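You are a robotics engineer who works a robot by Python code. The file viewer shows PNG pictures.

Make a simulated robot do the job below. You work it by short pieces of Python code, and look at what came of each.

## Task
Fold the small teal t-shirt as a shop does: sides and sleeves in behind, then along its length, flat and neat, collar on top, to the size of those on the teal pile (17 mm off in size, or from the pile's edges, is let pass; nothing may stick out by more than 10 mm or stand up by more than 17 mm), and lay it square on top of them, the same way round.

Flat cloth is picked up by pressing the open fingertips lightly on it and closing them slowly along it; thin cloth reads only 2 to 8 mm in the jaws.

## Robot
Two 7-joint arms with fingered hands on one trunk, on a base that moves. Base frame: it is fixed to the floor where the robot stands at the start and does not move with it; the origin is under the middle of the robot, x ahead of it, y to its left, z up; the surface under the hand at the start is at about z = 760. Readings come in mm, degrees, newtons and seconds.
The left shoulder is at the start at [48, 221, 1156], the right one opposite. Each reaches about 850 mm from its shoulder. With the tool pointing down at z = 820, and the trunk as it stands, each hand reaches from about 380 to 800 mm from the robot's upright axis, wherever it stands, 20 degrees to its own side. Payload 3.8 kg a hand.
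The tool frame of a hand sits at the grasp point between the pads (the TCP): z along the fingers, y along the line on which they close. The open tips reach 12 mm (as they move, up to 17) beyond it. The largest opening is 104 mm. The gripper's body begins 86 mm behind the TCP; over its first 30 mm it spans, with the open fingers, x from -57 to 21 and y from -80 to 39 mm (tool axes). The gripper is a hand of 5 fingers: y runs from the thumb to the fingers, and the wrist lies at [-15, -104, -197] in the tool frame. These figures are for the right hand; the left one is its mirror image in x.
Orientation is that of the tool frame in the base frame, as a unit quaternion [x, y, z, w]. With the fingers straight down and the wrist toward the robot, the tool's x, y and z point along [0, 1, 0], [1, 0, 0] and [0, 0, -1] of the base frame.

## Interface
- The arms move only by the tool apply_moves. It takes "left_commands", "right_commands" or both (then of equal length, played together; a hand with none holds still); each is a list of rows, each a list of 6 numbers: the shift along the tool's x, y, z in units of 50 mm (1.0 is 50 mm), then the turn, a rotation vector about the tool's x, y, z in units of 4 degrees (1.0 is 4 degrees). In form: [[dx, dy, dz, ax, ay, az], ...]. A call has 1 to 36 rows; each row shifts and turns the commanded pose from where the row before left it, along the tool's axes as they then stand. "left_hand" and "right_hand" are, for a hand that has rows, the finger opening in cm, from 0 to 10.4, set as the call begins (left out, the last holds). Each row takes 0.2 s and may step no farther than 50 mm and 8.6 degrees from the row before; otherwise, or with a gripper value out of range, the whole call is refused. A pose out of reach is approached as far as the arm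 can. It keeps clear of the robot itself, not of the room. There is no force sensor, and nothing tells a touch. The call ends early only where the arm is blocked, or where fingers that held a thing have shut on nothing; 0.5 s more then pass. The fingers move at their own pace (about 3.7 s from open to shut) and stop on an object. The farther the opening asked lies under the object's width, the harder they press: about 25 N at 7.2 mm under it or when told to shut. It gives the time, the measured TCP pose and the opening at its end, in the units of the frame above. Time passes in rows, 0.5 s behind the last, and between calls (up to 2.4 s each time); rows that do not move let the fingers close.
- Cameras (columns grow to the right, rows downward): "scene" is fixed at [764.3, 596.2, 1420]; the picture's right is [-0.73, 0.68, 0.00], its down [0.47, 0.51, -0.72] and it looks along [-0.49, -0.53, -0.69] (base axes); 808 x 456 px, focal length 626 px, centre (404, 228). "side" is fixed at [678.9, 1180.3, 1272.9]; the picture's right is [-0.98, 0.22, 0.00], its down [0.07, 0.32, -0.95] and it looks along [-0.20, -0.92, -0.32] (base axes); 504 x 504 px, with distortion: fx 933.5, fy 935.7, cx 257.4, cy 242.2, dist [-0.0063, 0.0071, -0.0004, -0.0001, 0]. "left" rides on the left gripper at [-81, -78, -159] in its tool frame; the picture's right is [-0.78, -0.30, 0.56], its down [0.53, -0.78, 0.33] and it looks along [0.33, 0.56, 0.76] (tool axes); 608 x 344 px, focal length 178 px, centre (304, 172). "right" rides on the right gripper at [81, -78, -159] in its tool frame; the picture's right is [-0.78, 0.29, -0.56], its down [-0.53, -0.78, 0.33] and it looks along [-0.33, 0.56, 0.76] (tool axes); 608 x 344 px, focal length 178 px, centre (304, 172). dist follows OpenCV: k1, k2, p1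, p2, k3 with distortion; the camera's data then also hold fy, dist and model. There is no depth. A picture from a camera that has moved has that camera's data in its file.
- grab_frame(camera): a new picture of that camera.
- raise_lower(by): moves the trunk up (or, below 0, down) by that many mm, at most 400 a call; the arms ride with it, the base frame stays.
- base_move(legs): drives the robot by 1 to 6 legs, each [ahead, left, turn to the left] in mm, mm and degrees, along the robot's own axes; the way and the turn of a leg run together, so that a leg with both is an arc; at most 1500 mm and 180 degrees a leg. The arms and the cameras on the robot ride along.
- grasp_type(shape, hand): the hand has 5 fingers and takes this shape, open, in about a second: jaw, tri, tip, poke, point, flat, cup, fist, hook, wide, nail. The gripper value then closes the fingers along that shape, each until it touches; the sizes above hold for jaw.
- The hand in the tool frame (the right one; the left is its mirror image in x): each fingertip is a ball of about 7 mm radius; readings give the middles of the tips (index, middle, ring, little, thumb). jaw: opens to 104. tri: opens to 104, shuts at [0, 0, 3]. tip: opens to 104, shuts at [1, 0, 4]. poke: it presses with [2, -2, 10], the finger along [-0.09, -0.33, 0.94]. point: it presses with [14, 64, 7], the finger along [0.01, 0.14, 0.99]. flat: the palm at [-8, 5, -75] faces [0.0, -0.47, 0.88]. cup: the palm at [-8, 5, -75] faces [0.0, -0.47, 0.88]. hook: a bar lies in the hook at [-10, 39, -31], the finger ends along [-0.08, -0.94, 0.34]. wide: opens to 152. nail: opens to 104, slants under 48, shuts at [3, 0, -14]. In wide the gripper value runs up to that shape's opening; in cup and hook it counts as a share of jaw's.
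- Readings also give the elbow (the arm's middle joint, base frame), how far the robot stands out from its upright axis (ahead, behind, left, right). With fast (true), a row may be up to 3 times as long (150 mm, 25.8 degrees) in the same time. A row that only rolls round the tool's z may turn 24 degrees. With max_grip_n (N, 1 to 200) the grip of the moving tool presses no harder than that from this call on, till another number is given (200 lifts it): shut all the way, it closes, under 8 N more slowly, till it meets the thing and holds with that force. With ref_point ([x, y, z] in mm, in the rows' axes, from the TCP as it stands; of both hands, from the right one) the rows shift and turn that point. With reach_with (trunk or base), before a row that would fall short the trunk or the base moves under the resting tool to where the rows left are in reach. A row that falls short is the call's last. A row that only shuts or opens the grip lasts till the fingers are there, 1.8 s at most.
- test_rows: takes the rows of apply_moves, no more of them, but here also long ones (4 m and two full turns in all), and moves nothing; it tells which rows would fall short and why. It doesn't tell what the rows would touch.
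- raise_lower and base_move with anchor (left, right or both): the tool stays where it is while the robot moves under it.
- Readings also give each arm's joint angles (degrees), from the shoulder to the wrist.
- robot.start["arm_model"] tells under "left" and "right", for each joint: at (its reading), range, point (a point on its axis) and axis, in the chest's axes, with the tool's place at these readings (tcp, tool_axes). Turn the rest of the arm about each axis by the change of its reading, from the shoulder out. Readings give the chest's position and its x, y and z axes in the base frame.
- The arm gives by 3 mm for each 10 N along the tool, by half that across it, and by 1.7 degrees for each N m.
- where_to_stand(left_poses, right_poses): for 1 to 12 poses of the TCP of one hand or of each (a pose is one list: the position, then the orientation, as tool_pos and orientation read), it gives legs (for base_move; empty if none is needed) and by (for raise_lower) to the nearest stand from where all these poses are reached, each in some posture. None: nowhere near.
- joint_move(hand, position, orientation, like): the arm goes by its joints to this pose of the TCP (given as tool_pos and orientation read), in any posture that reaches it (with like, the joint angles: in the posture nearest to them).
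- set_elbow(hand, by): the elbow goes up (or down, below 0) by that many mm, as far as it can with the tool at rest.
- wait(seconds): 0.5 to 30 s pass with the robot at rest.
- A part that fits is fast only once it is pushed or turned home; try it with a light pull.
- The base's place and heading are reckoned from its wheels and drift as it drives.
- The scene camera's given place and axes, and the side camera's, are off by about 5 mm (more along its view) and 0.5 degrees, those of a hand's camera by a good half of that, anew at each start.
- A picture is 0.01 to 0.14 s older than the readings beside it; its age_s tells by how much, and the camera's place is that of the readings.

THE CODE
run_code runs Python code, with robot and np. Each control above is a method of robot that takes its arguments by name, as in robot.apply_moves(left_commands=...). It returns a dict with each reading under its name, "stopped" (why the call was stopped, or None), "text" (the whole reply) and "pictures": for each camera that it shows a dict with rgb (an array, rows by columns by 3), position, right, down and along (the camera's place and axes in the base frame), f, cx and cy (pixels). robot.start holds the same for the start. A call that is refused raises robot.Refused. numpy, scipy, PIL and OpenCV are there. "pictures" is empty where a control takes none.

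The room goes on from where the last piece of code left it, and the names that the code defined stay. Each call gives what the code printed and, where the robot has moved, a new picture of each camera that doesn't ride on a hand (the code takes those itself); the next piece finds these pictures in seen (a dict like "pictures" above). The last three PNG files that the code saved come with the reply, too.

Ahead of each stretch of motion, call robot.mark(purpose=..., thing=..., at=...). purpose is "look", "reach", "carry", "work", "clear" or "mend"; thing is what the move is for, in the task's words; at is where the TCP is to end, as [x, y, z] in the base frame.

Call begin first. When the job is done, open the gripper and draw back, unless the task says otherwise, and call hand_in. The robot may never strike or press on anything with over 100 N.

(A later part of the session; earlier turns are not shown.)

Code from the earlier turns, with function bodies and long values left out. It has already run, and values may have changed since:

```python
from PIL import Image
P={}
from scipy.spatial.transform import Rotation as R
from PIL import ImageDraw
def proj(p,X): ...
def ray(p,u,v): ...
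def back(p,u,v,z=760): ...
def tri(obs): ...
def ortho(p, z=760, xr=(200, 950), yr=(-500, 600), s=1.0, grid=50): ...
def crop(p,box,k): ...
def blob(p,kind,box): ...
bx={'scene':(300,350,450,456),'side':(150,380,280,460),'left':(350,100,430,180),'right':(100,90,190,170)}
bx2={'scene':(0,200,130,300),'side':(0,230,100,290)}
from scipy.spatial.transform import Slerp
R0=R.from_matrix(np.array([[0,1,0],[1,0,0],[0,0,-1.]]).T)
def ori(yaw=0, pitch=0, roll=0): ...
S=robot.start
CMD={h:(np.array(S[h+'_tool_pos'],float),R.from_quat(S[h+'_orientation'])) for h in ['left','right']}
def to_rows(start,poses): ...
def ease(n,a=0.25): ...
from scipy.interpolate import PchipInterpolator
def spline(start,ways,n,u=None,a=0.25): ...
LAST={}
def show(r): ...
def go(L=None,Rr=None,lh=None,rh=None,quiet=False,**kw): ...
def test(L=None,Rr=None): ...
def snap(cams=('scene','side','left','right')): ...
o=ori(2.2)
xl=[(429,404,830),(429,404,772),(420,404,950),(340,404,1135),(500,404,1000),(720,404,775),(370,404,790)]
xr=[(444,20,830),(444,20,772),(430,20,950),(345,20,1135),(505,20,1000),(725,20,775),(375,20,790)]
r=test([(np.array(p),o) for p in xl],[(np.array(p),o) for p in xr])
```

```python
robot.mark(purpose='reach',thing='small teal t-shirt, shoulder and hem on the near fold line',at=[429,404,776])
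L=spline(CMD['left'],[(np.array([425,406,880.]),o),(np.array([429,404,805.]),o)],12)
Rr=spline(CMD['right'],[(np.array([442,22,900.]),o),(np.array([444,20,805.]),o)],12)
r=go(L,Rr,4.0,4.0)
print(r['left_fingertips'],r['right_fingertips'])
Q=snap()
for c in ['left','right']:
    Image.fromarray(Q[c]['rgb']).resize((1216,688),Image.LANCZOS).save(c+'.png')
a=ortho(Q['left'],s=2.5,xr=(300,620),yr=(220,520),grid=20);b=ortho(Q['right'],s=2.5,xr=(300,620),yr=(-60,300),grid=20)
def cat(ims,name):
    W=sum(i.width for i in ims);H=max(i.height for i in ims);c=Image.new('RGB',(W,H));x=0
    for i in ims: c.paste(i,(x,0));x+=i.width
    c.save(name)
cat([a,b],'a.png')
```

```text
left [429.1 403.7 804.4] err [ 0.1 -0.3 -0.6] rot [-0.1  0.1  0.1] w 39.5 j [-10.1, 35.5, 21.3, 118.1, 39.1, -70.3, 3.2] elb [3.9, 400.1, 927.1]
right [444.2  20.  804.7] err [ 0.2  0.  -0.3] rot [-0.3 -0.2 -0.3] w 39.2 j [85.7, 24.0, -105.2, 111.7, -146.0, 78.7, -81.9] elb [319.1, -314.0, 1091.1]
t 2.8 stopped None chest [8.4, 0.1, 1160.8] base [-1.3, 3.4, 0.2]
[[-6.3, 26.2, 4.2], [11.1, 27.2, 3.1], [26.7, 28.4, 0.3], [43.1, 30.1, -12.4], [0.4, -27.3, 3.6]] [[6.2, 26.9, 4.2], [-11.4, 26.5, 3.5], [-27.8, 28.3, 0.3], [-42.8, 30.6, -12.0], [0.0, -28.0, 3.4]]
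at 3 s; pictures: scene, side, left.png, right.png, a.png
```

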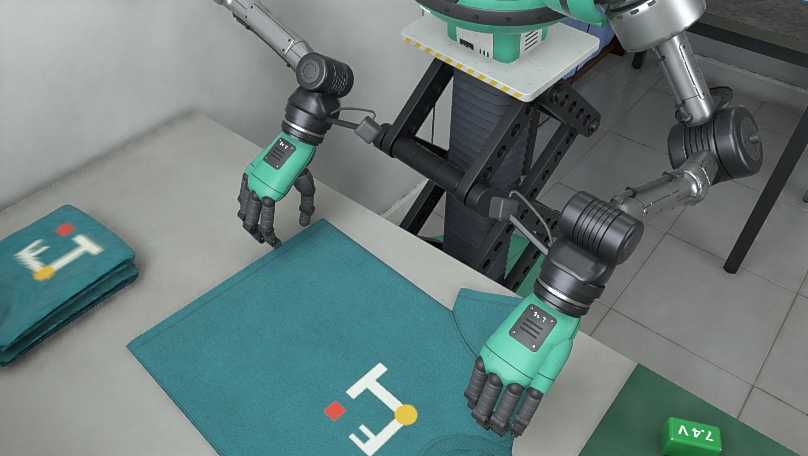

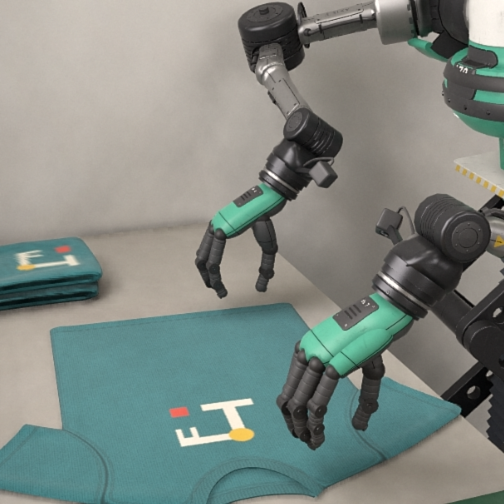

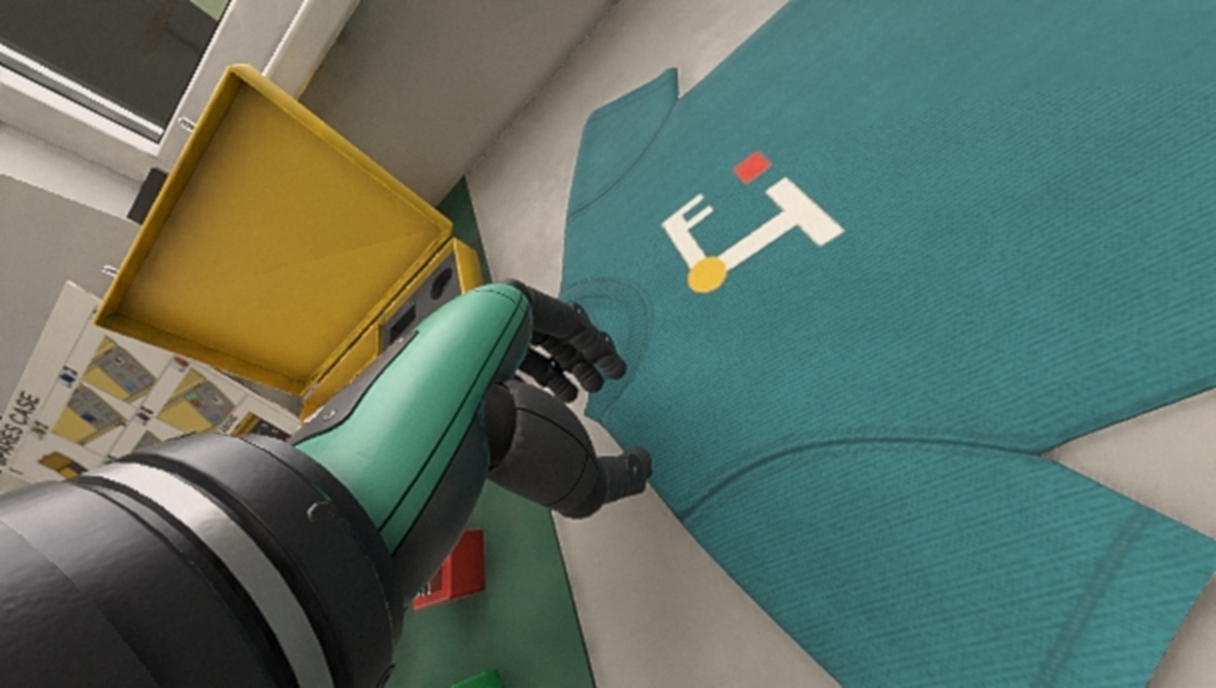

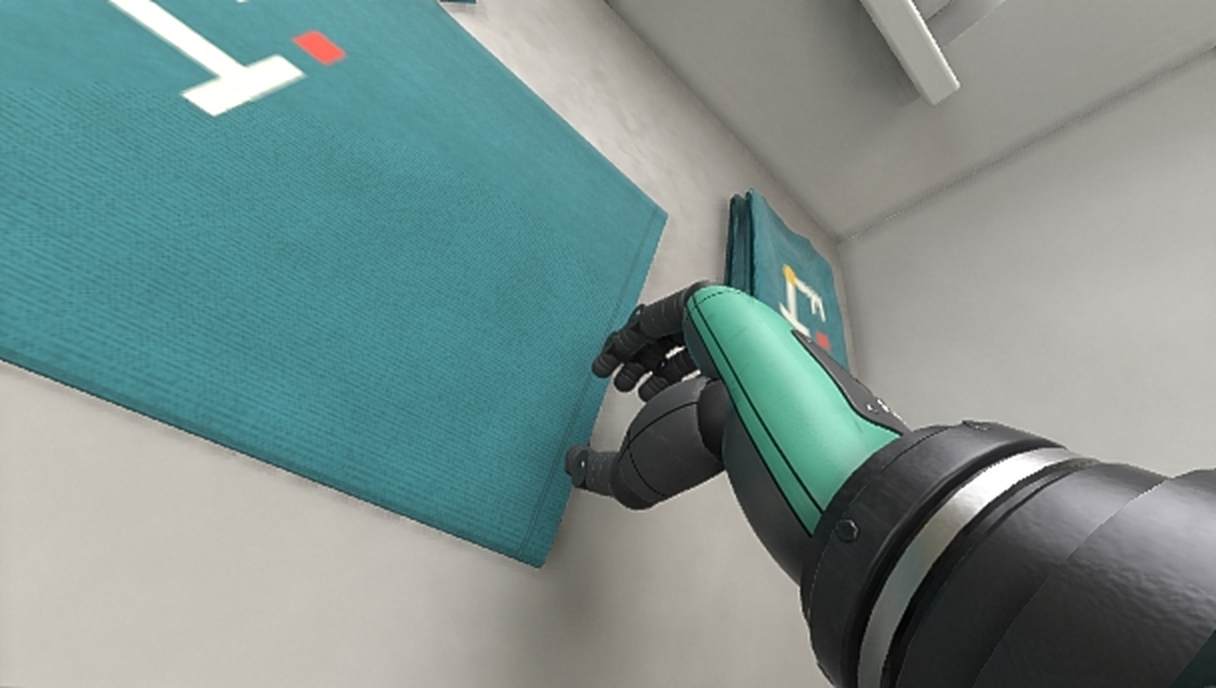

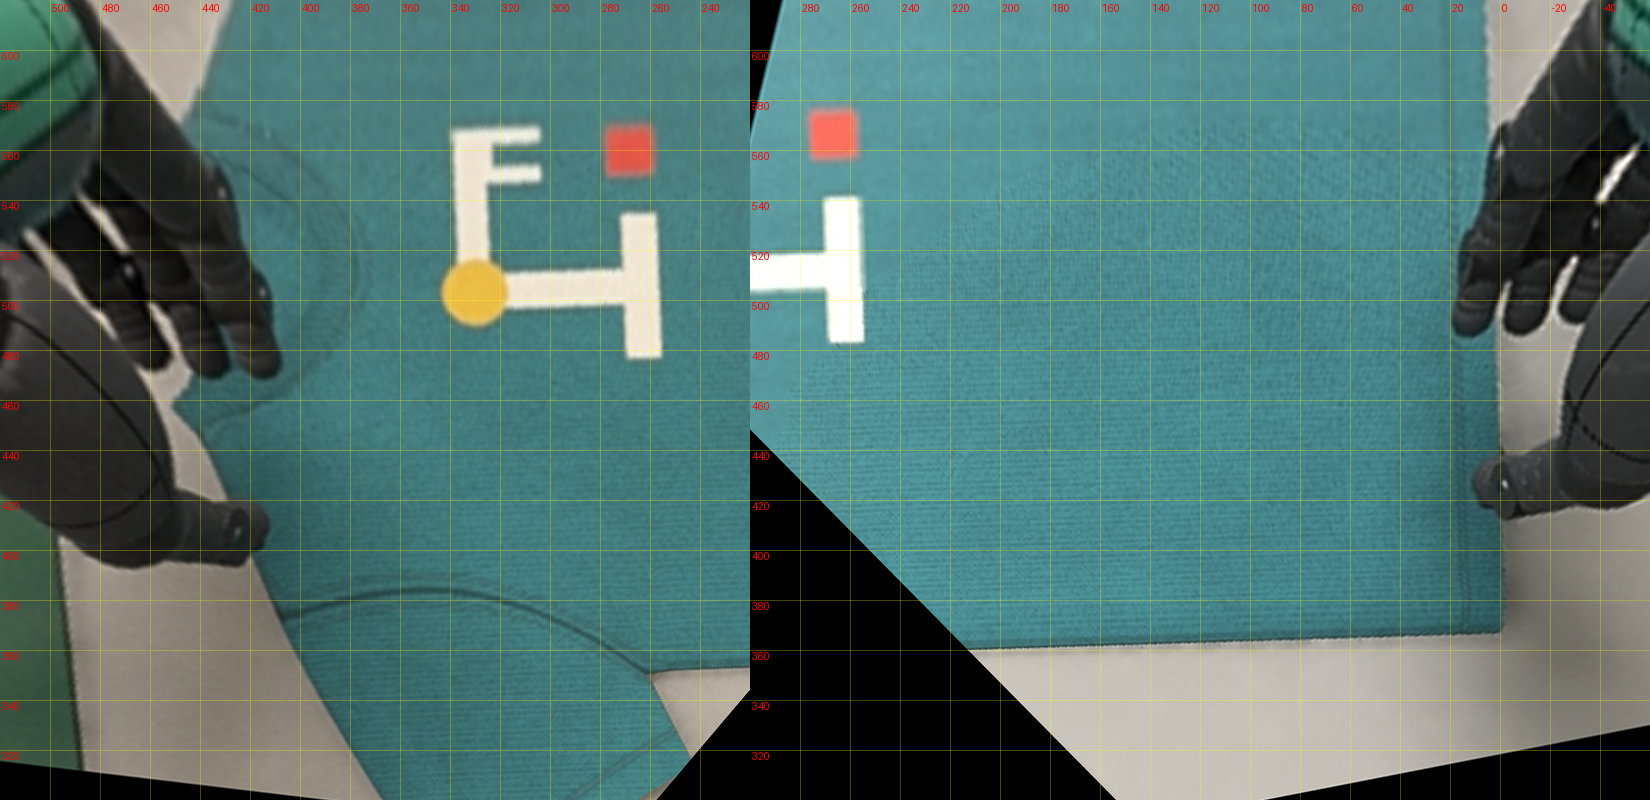

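```python
def tips(r,h):
    return np.array(r[h+'_tool_pos'])+R.from_quat(r[h+'_orientation']).apply(np.array(r[h+'_fingertips']))
def marks(p,pts,box,k,rad=7):
    im=crop(p,box,k); d=ImageDraw.Draw(im)
    for X in pts:
        u,v=proj(p,X); rr=rad*p['f']/((X-p['position'])@p['along'])*k
        u=(u-box[0])*k; v=(v-box[1])*k; d.ellipse([u-rr,v-rr,u+rr,v+rr],outline=(255,0,0))
    return im
cat([marks(Q['left'],tips(r,'left'),(260,150,350,260),7),marks(Q['right'],tips(r,'right'),(265,150,355,260),7)],'a.png')
cat([marks(Q['side'],tips(r,'left'),(270,380,390,460),6),marks(Q['side'],tips(r,'right'),(180,240,290,310),6)],'b.png')
cat([ortho(Q['right'],z=796,s=3,xr=(600,900),yr=(-300,-30),grid=20),crop(Q['right'],(350,85,440,195),8)],'c.png')
for h,bxx in [('left',(360,65,395,100)),('right',(140,10,180,40))]:
    print(h,tri([(P[h],*blob(P[h],'red',bx[h])),(Q[h],*blob(Q[h],'red',bxx))]))
print('sill',tri([(P['right'],772/2,200/2),(Q['right'],958/2,87/2)]))
```

```text
left (array([559.62477715, 267.81354298, 760.09422168]), [array([-0.1,  0.1]), array([ 0.2, -0.2])])
right (array([567.01972954, 266.8496228 , 759.40945329]), [array([-0.4,  0. ]), array([0.8, 0.2])])
sill (array([ 966.57500149, -181.35088215,  976.60344185]), [array([-0.1, -0.1]), array([0.1, 0.2])])
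at 3 s; pictures: a.png, b.png, c.png
```

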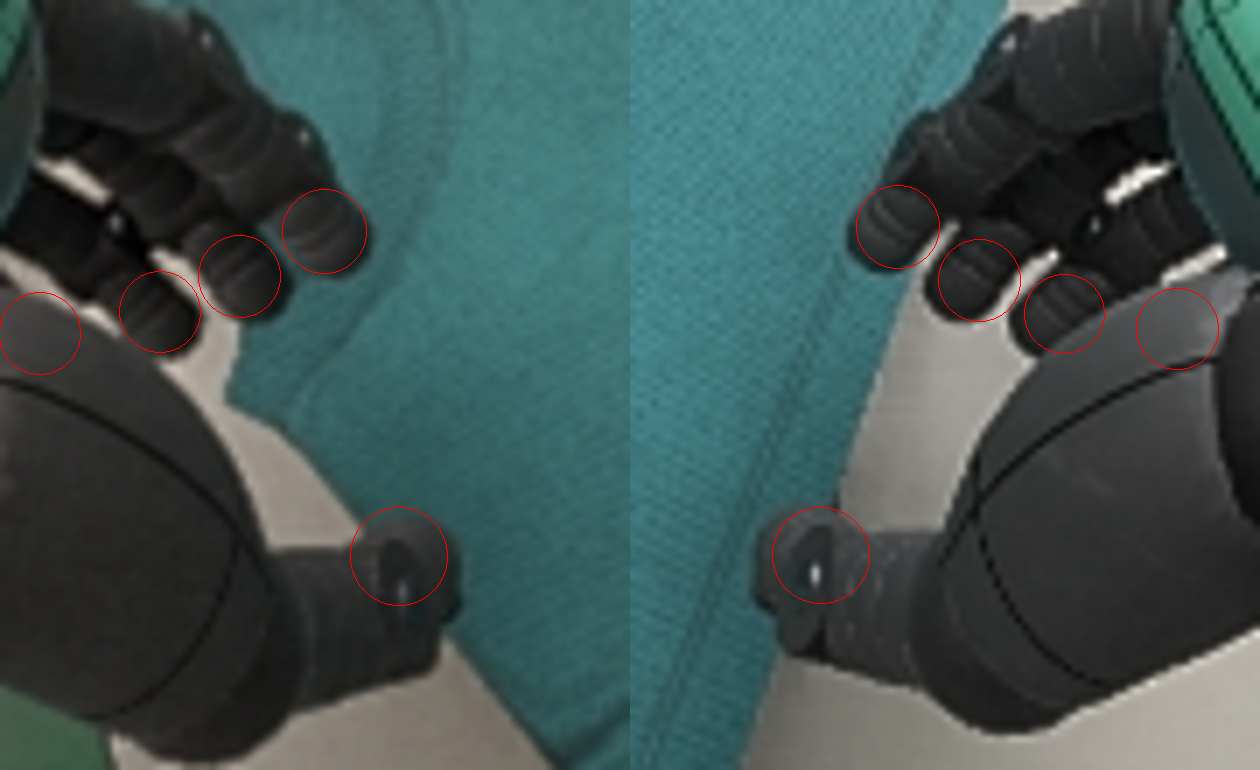

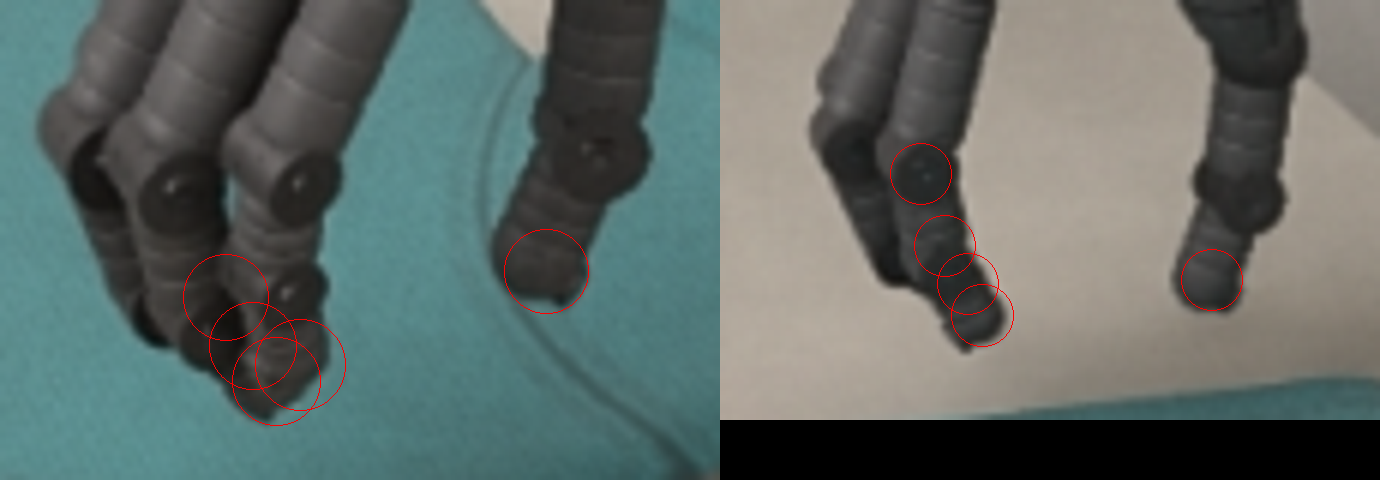

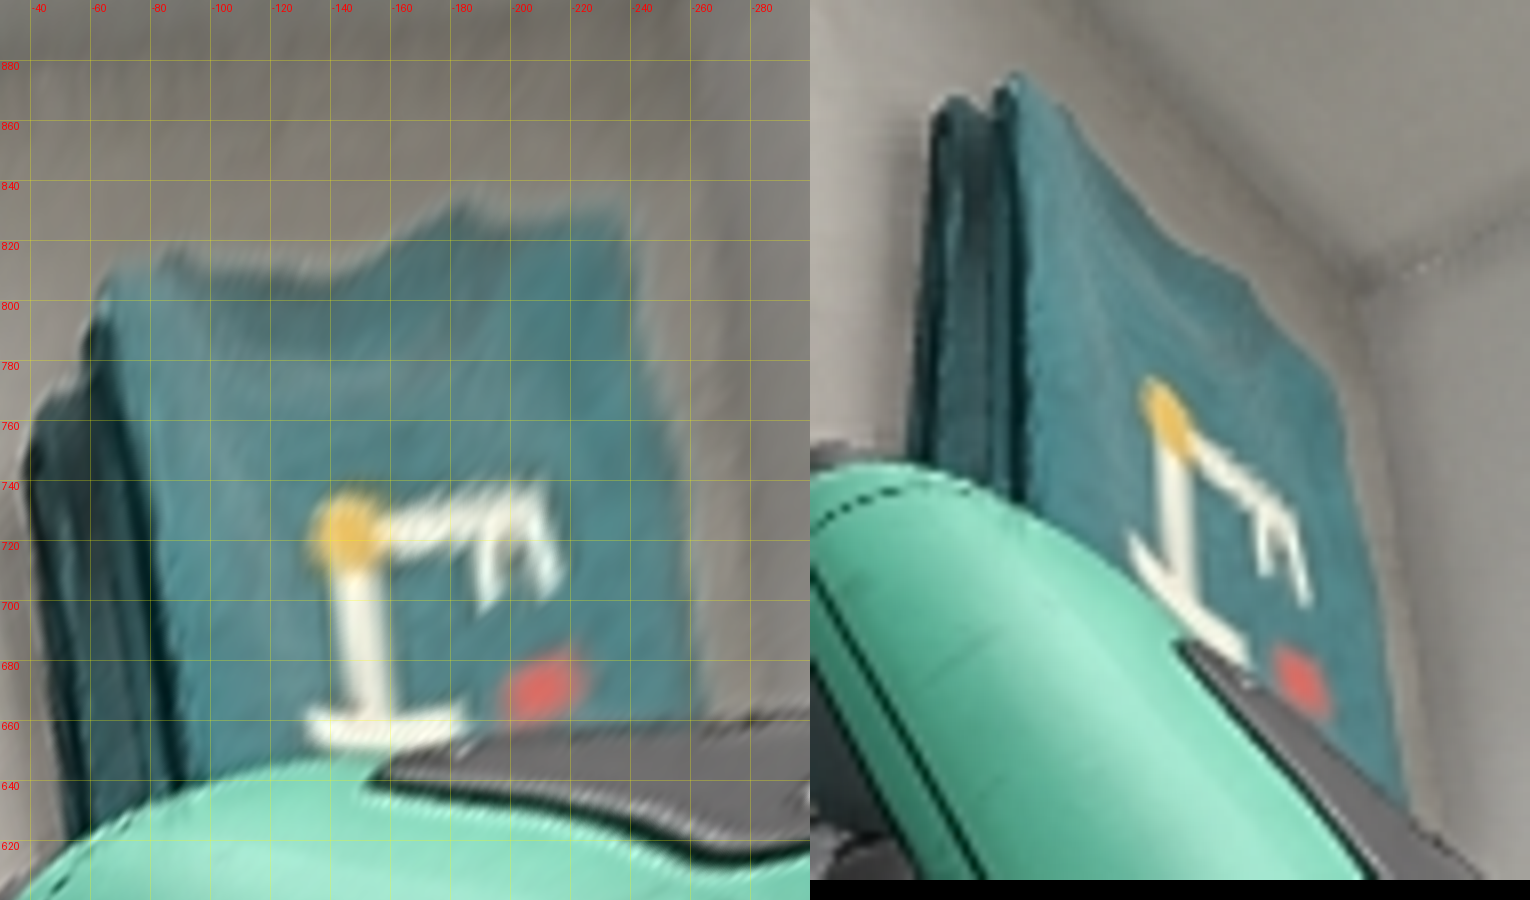

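```python
robot.mark(purpose='reach',thing='small teal t-shirt, shoulder and hem on the near fold line',at=[423.5,407,768.5])
L=spline(CMD['left'],[(np.array([423.5,407,768.5]),o)],5,a=0.4)
Rr=spline(CMD['right'],[(np.array([443.5,22,768.5]),o)],5,a=0.4)
r=go(L,Rr)
print(r['left_fingertips'],r['right_fingertips'])
Q1=snap()
cat([marks(Q1['left'],tips(r,'left'),(260,150,350,260),7),marks(Q1['right'],tips(r,'right'),(265,150,355,260),7)],'a.png')
cat([marks(Q1['side'],tips(r,'left'),(270,410,390,500),6),marks(Q1['side'],tips(r,'right'),(180,260,290,340),6)],'b.png')
```

```text
left [423.6 406.4 770.4] err [ 0.1 -0.6  1.9] rot [-0.1 -0.2  0.2] w 40.0 j [-12.2, 33.5, 20.1, 114.9, 37.7, -64.7, 0.9] elb [-6.9, 391.1, 923.0]
right [444.4  22.  772.9] err [0.9 0.  4.4] rot [ 0.2 -0.1  0.1] w 39.5 j [82.8, 22.8, -107.5, 108.1, -149.5, 75.3, -80.9] elb [316.1, -308.1, 1076.0]
t 4.3 stopped None chest [7.1, -0.4, 1160.8] base [-1.3, 3.4, 0.2]
[[-6.3, 26.2, 4.2], [11.1, 27.2, 3.1], [26.7, 28.4, 0.3], [43.1, 30.1, -12.4], [0.3, -28.1, 3.4]] [[6.2, 26.9, 4.2], [-11.4, 26.5, 3.5], [-27.8, 28.3, 0.3], [-42.8, 30.6, -12.0], [0.0, -28.0, 3.4]]
at 4 s; pictures: scene, side, a.png, b.png
```

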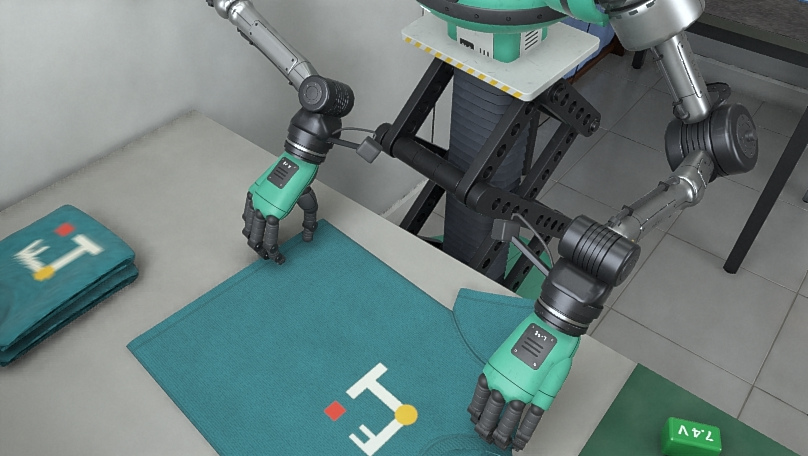

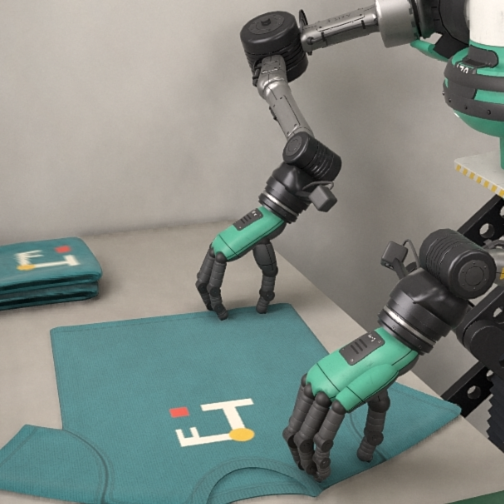

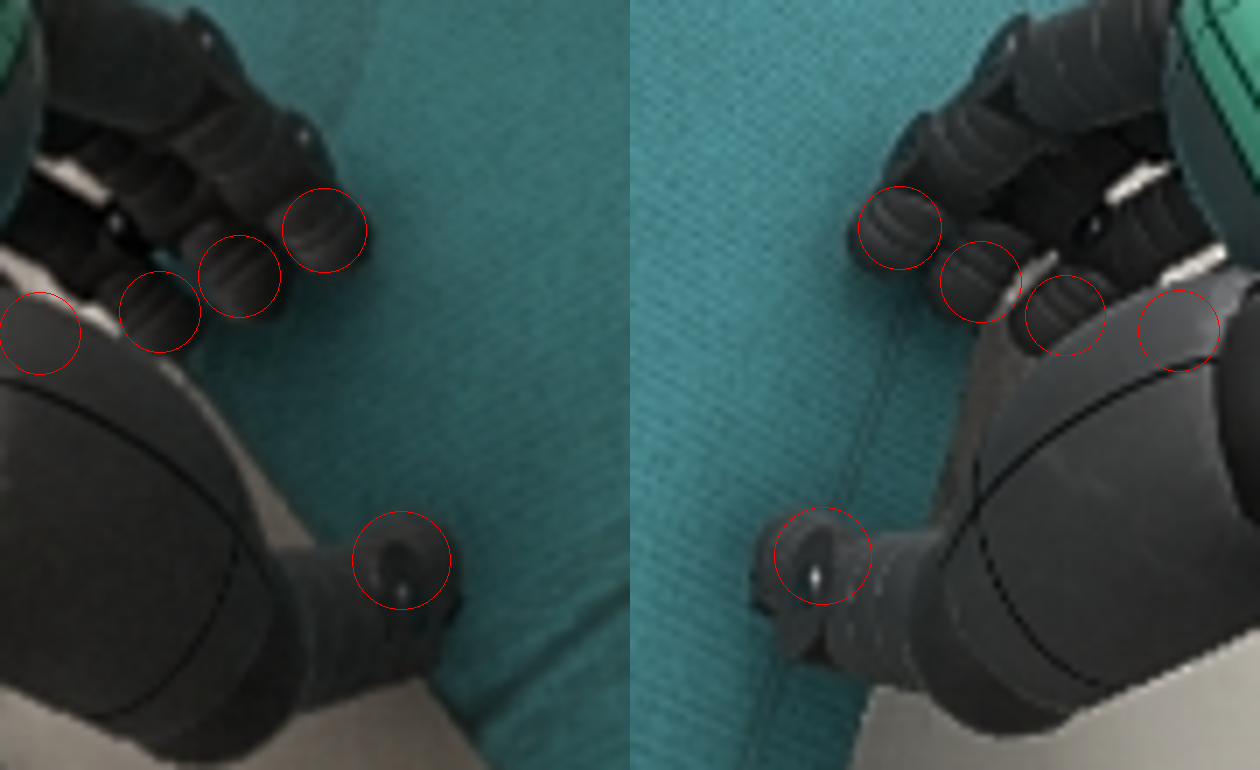

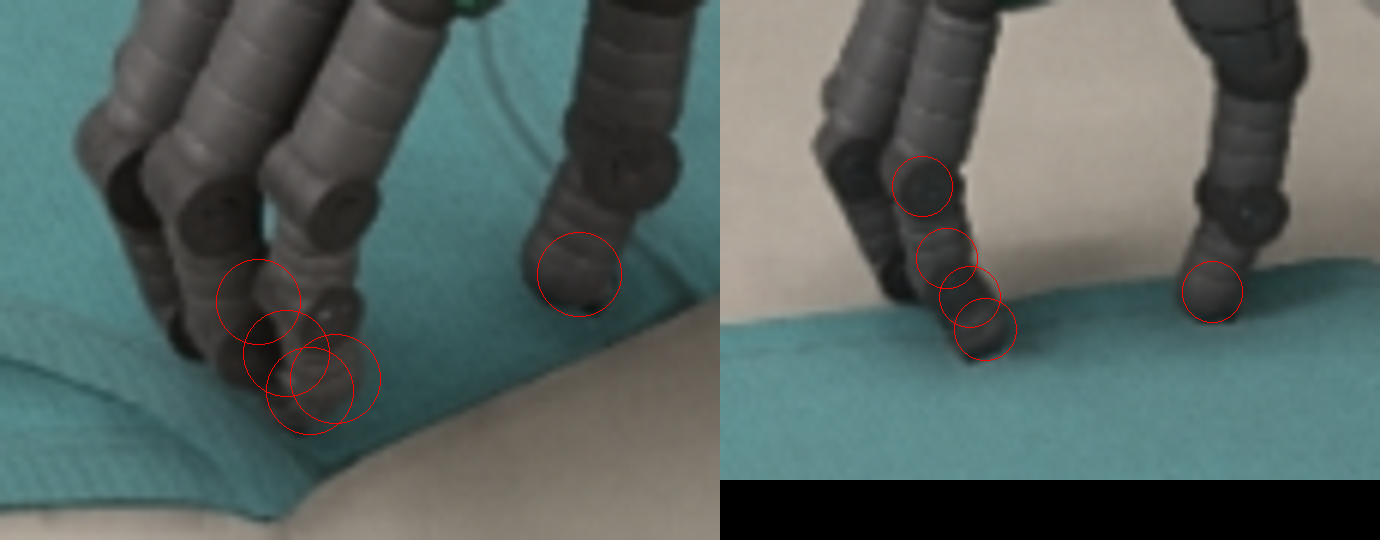

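```python
robot.mark(purpose='work',thing='small teal t-shirt, pinch the near fold line',at=[423.5,407,769])
L=[(np.array([423.5,407,769.]),o)]*9
Rr=[(np.array([443.5,22,771.5]),o)]*9
r=go(L,Rr,0,0)
print(r['left_fingertips'],r['right_fingertips'])
Q1=snap()
cat([crop(Q1['left'],(250,140,370,270),6),crop(Q1['right'],(240,140,360,270),6)],'a.png')
cat([crop(Q1['side'],(270,410,390,500),6),crop(Q1['side'],(180,260,290,340),6)],'b.png')
```

```text
left [422.9 406.7 771.1] err [-0.6 -0.3  2.1] rot [-0.2 -0.   0.2] w 0.0 j [-12.2, 33.6, 20.1, 115.1, 37.7, -65.1, 1.0] elb [-6.0, 390.9, 923.1]
right [443.6  22.9 773.5] err [0.1 0.9 2. ] rot [0.2 0.  0.2] w 0.0 j [82.9, 22.8, -107.4, 108.2, -149.3, 75.4, -80.9] elb [316.9, -308.1, 1076.0]
t 6.5 stopped None chest [7.1, -0.1, 1160.6] base [-1.4, 3.4, 0.2]
[[-7.0, 4.2, 4.6], [10.8, 3.7, 3.5], [26.8, 0.0, 1.4], [42.9, 1.2, -12.2], [-1.2, -10.6, 3.2]] [[4.7, 5.6, 4.9], [-9.8, 4.8, 3.5], [-28.5, 0.3, -0.1], [-43.0, 1.4, -12.3], [-0.1, -10.2, 3.9]]
at 8 s; pictures: scene, side, a.png, b.png
```

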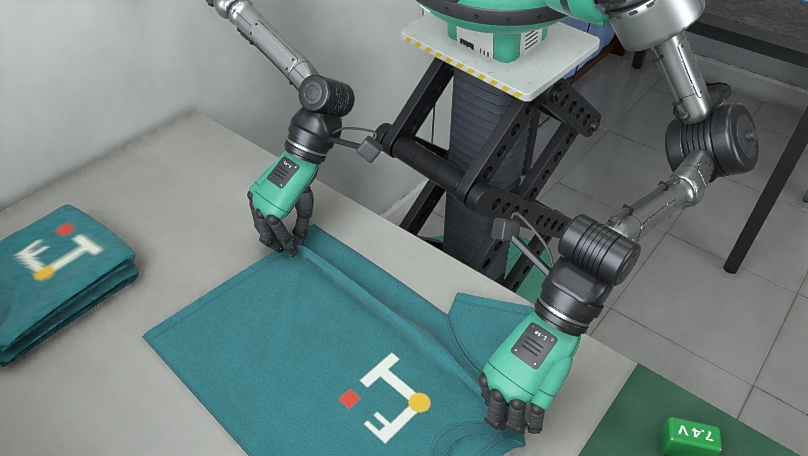

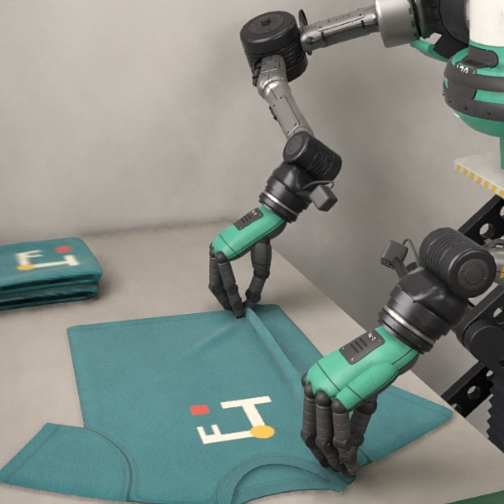

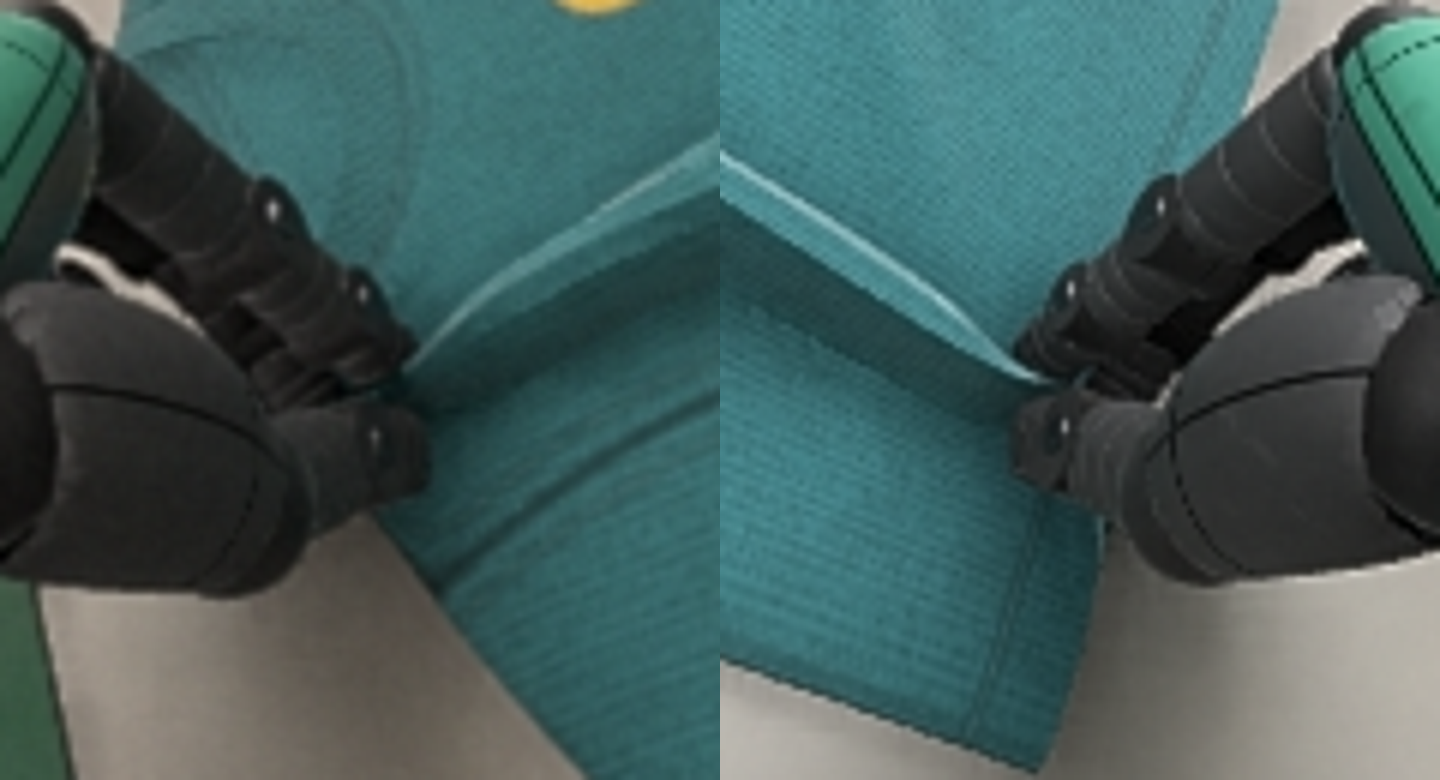

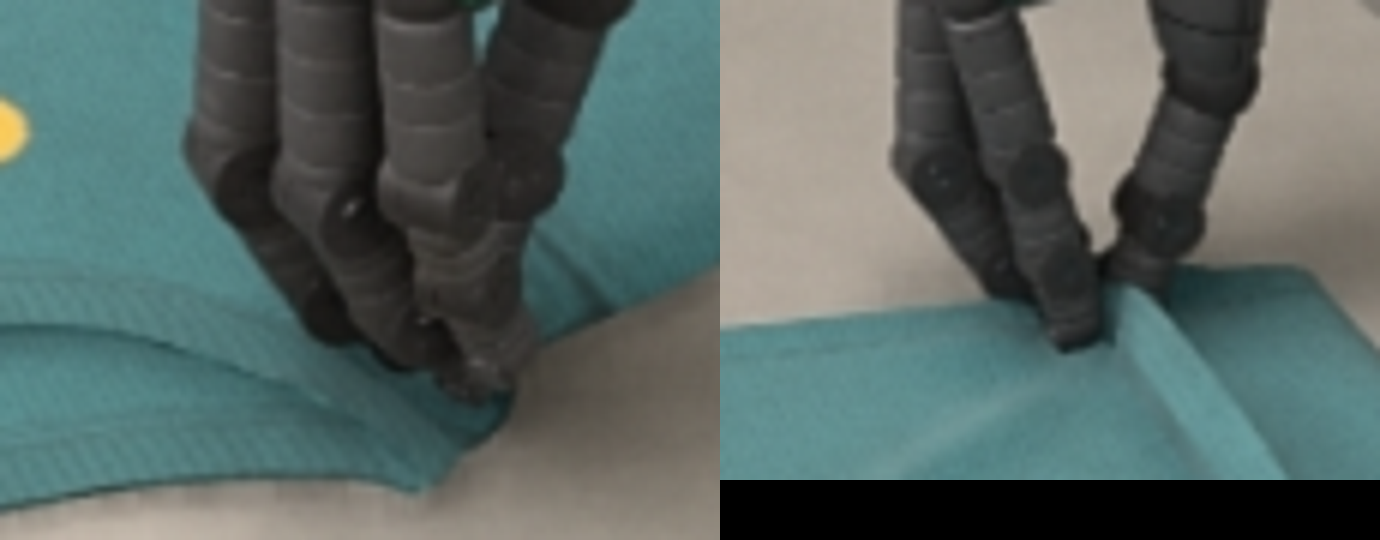

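```python
robot.mark(purpose='work',thing='small teal t-shirt, lift by the fold line to turn it over',at=[335,405,1135])
L=spline(CMD['left'],[(np.array([420,408,880.]),o)],7,a=0.4)
Rr=spline(CMD['right'],[(np.array([438,20.5,882.]),o)],7,a=0.4)
r=go(L,Rr)
Q1=snap()
cat([crop(Q1['left'],(200,0,608,344),2),crop(Q1['right'],(0,0,408,344),2)],'a.png')
```

```text
left [419.4 407.7 880.8] err [-0.6 -0.3  0.8] rot [-0.2 -0.   0.2] w 0.0 j [-8.3, 40.2, 28.4, 124.9, 45.7, -80.9, 6.3] elb [14.1, 420.2, 942.9]
right [438.2  20.5 882.3] err [0.2 0.  0.3] rot [0.1 0.2 0.2] w 0.0 j [92.6, 26.4, -98.8, 118.1, -136.3, 84.1, -85.1] elb [320.8, -324.9, 1126.8]
t 10.0 stopped None chest [8.3, 0.0, 1160.9] base [-1.3, 3.4, 0.2]
at 11 s; pictures: scene, side, a.png
```

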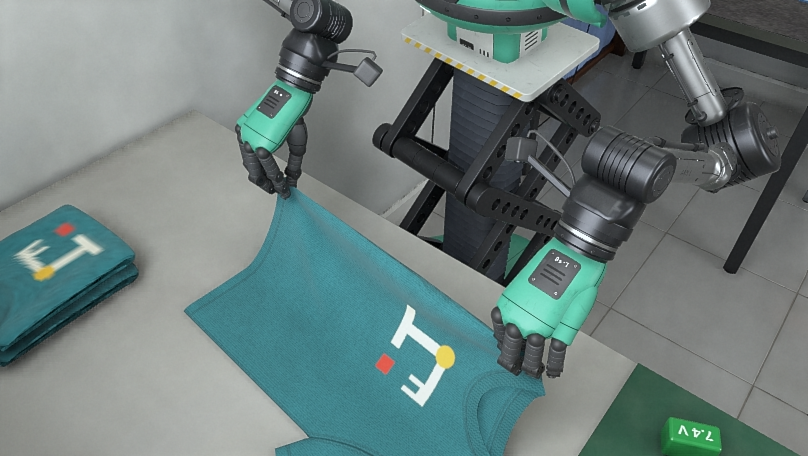

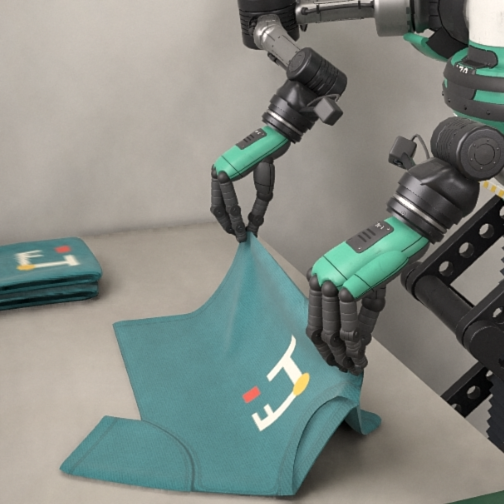

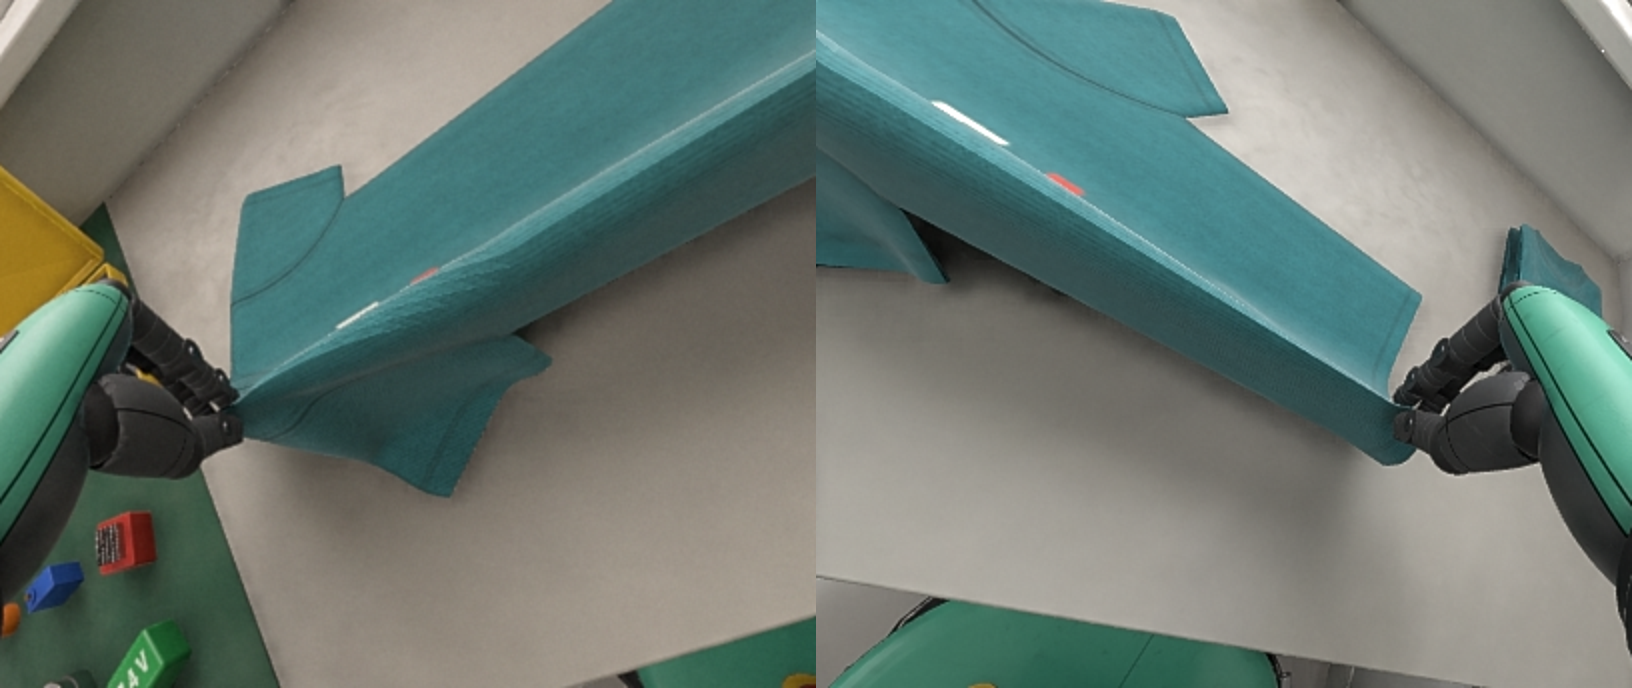

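```python
o0=ori(0)
Lw=[(np.array([385,404,1020.]),o),(np.array([335,400,1135.]),o0)]
Rw=[(np.array([398,16.5,1022.]),o),(np.array([342,12,1137.]),o0)]
L=spline(CMD['left'],Lw,13,u=[0,1,1.9],a=0.3);Rr=spline(CMD['right'],Rw,13,u=[0,1,1.9],a=0.3)
t=test(L,Rr)
if 'short' not in t['text'].replace('would fall short','') :
    r=go(L,Rr)
Q1=snap()
cat([crop(Q1['left'],(200,0,608,344),2),crop(Q1['right'],(0,0,408,344),2)],'a.png')
```

```text
every row is in reach
left fingertips at the last pose, as now bent (base frame): [[340.0, 393.0, 1131.0], [339.0, 410.0, 1131.0], [335.0, 427.0, 1135.0], [336.0, 443.0, 1148.0], [325.0, 399.0, 1132.0]]
right fingertips at the last pose, as now bent (base frame): [[347.0, 18.0, 1133.0], [346.0, 2.0, 1134.0], [342.0, -17.0, 1138.0], [343.0, -32.0, 1150.0], [333.0, 11.0, 1134.0]]
left [ 334.9  400.  1135.7] err [-0.1  0.   0.7] rot [0. 0. 0.] w 0.0 j [-1.9, 68.9, 60.1, 129.4, 85.9, -108.0, 21.6] elb [49.0, 503.0, 1073.1]
right [ 342.2   11.9 1137.7] err [ 0.2 -0.1  0.7] rot [-0.2  0.   0.1] w 0.0 j [128.4, 27.0, -79.5, 125.0, -90.1, 99.5, -82.7] elb [280.0, -328.3, 1299.9]
t 13.6 stopped None chest [8.5, 0.0, 1160.5] base [-1.3, 3.4, 0.2]
at 15 s; pictures: scene, side, a.png
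```

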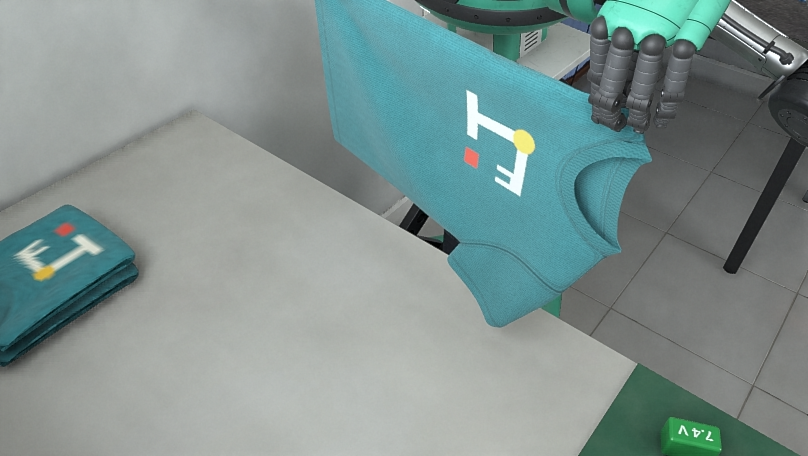

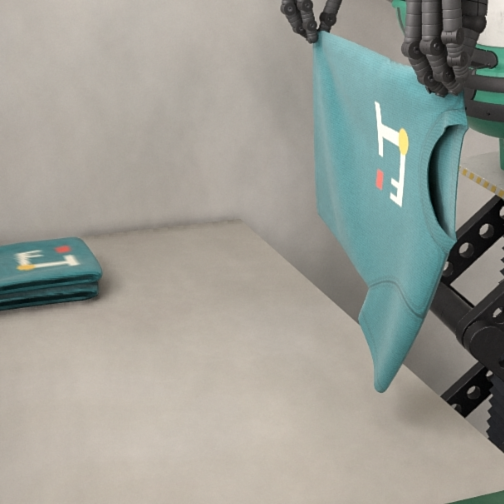

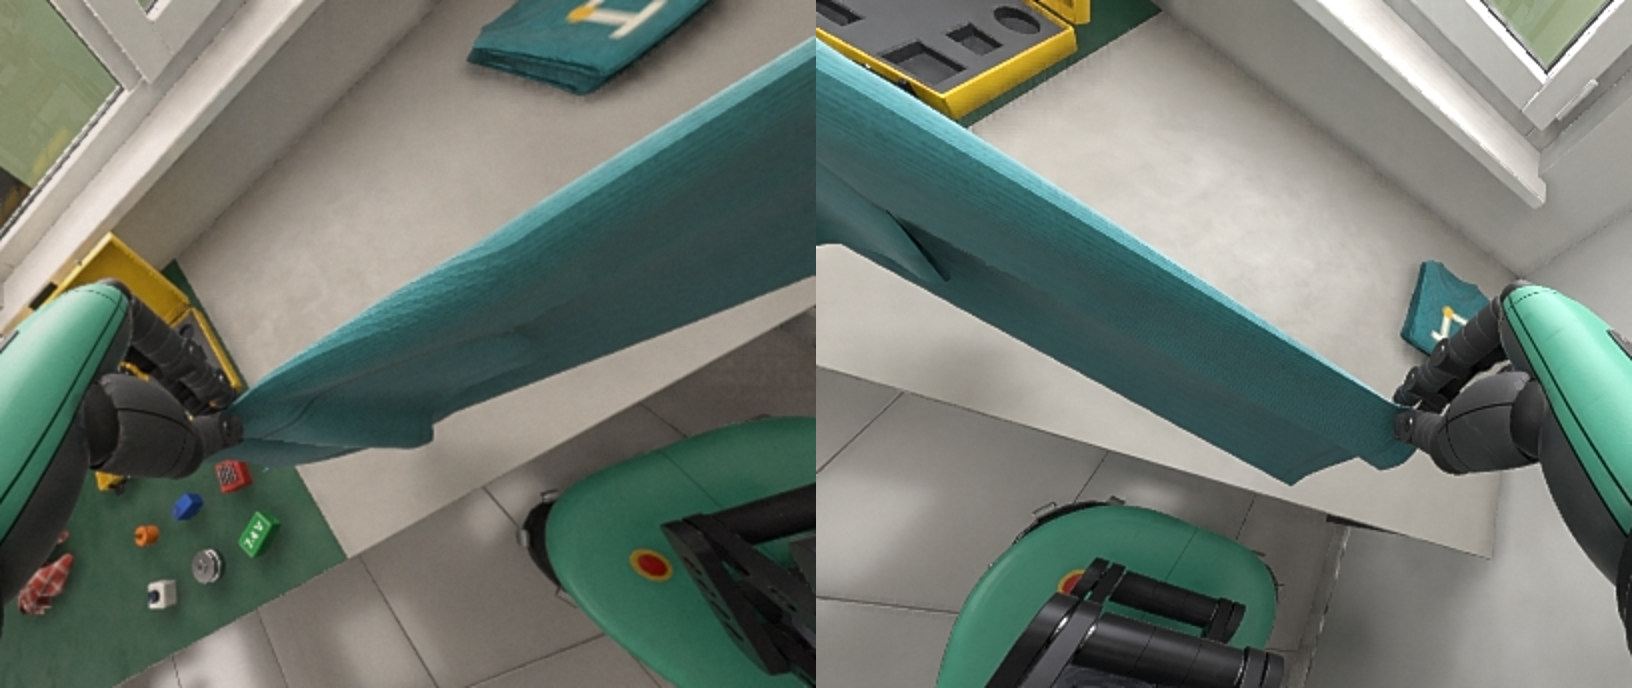

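```python
HANG=Q1
print(tri([(Q1['scene'],497,326),(Q1['side'],381,392)]))
robot.mark(purpose='work',thing='small teal t-shirt, lay it face down with the first side folded in',at=[700,400,795])
ways=[(410,1095,1),(520,975,4),(625,860,8),(700,795,10)]
Lw=[(np.array([x,400,z]),ori(0,p)) for x,z,p in ways]
Rw=[(np.array([x+7,12,z+2]),ori(0,p)) for x,z,p in ways]
L=spline(CMD['left'],Lw,24,a=0.2);Rr=spline(CMD['right'],Rw,24,a=0.2)
t=test(L,Rr)
if 'every row is in reach' in t['text']:
    r=go(L,Rr)
Q1=snap()
cat([crop(Q1['left'],(200,0,608,344),2),crop(Q1['right'],(0,0,408,344),2)],'a.png')
```

```text
(array([353.50969532, 327.03180907, 793.03152201]), [array([-0.1,  0.1]), array([ 0.1, -0.2])])
every row is in reach
left fingertips at the last pose, as now bent (base frame): [[706.0, 392.0, 792.0], [705.0, 409.0, 791.0], [700.0, 426.0, 795.0], [699.0, 443.0, 808.0], [691.0, 398.0, 790.0]]
right fingertips at the last pose, as now bent (base frame): [[713.0, 18.0, 794.0], [712.0, 2.0, 795.0], [708.0, -17.0, 798.0], [706.0, -32.0, 810.0], [699.0, 11.0, 793.0]]
left [699.8 399.5 795.4] err [-0.2 -0.5  0.4] rot [-0.2  0.4 -0.1] w 0.0 j [52.3, 36.7, -30.3, 53.4, 48.3, -42.0, -2.8] elb [237.1, 382.8, 1000.9]
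right [708.   11.3 798.5] err [ 1.  -0.7  1.5] rot [0.2 0.2 0.1] w 0.0 j [86.6, 1.5, -108.5, 45.7, -133.3, 43.1, -106.1] elb [333.1, -200.9, 1091.0]
t 20.8 stopped None chest [8.4, 0.0, 1160.9] base [-1.3, 3.4, 0.2]
at 22 s; pictures: scene, side, a.png
```

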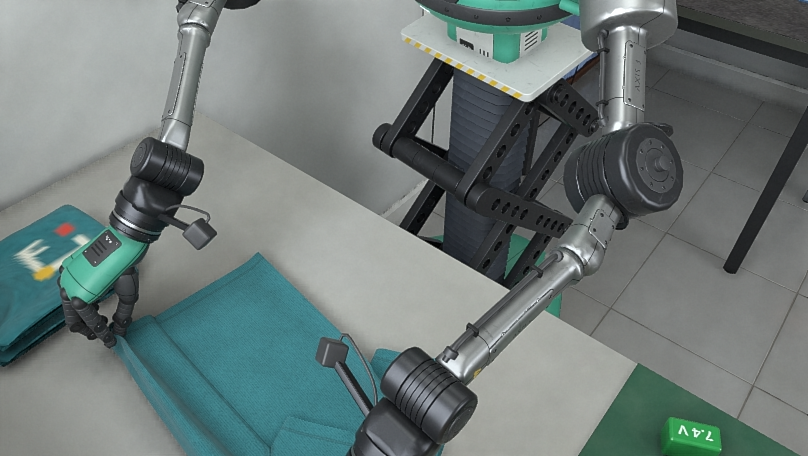

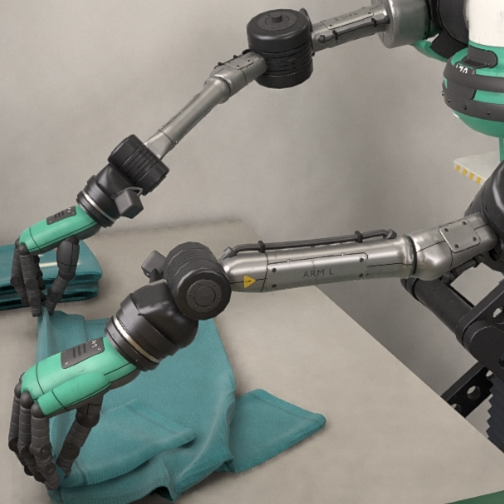

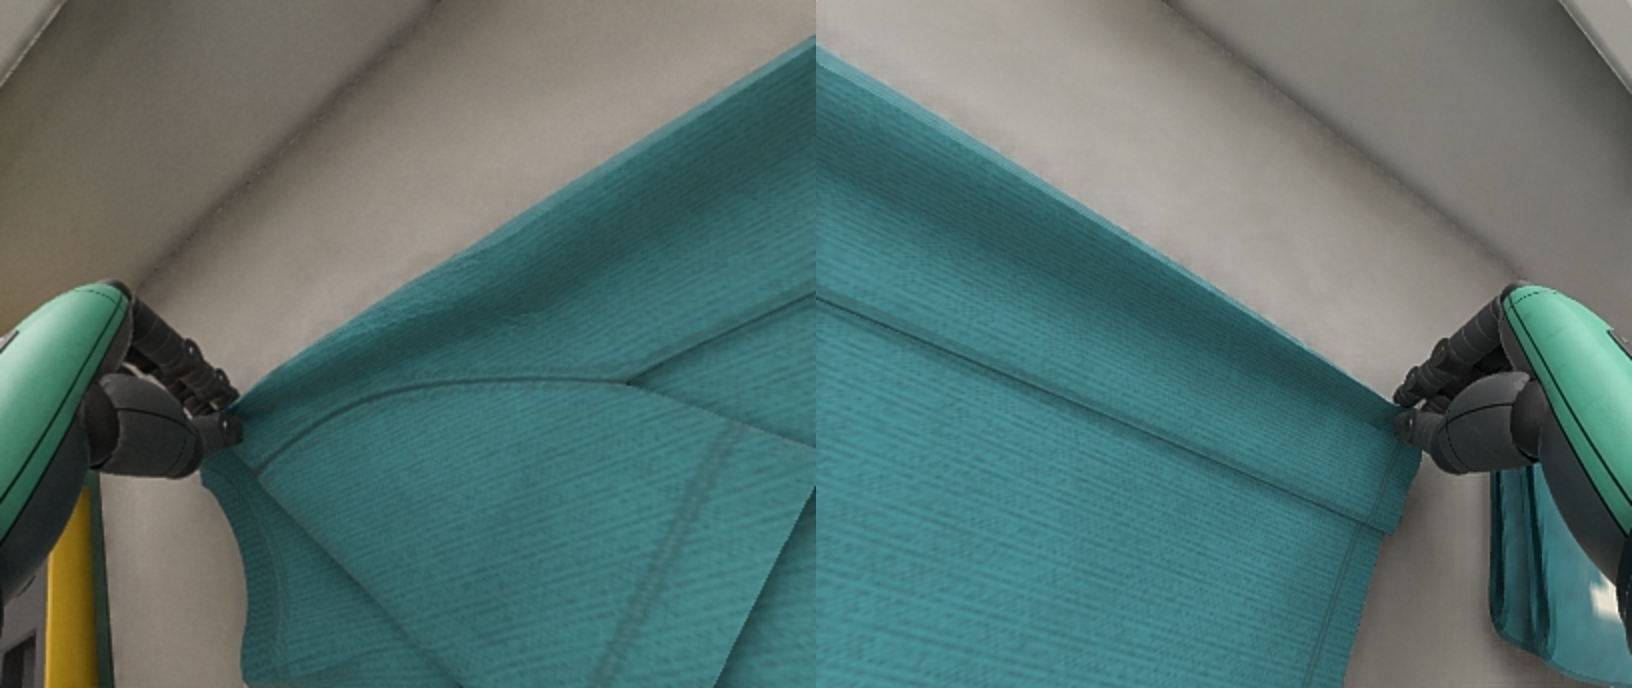

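```python
LAY=Q1
crop(Q1['side'],(0,290,350,504),4).save('a.png')
cat([ortho(Q1['left'],z=763,s=1.6,xr=(300,760),yr=(-40,480)),ortho(Q1['right'],z=763,s=1.6,xr=(300,760),yr=(-40,480))],'b.png')
cat([ortho(Q1['scene'],z=762,s=1.6,xr=(300,760),yr=(-40,480)),ortho(Q1['side'],z=762,s=1.6,xr=(300,760),yr=(-40,480))],'c.png')
```

```text
at 22 s; pictures: a.png, b.png, c.png
```

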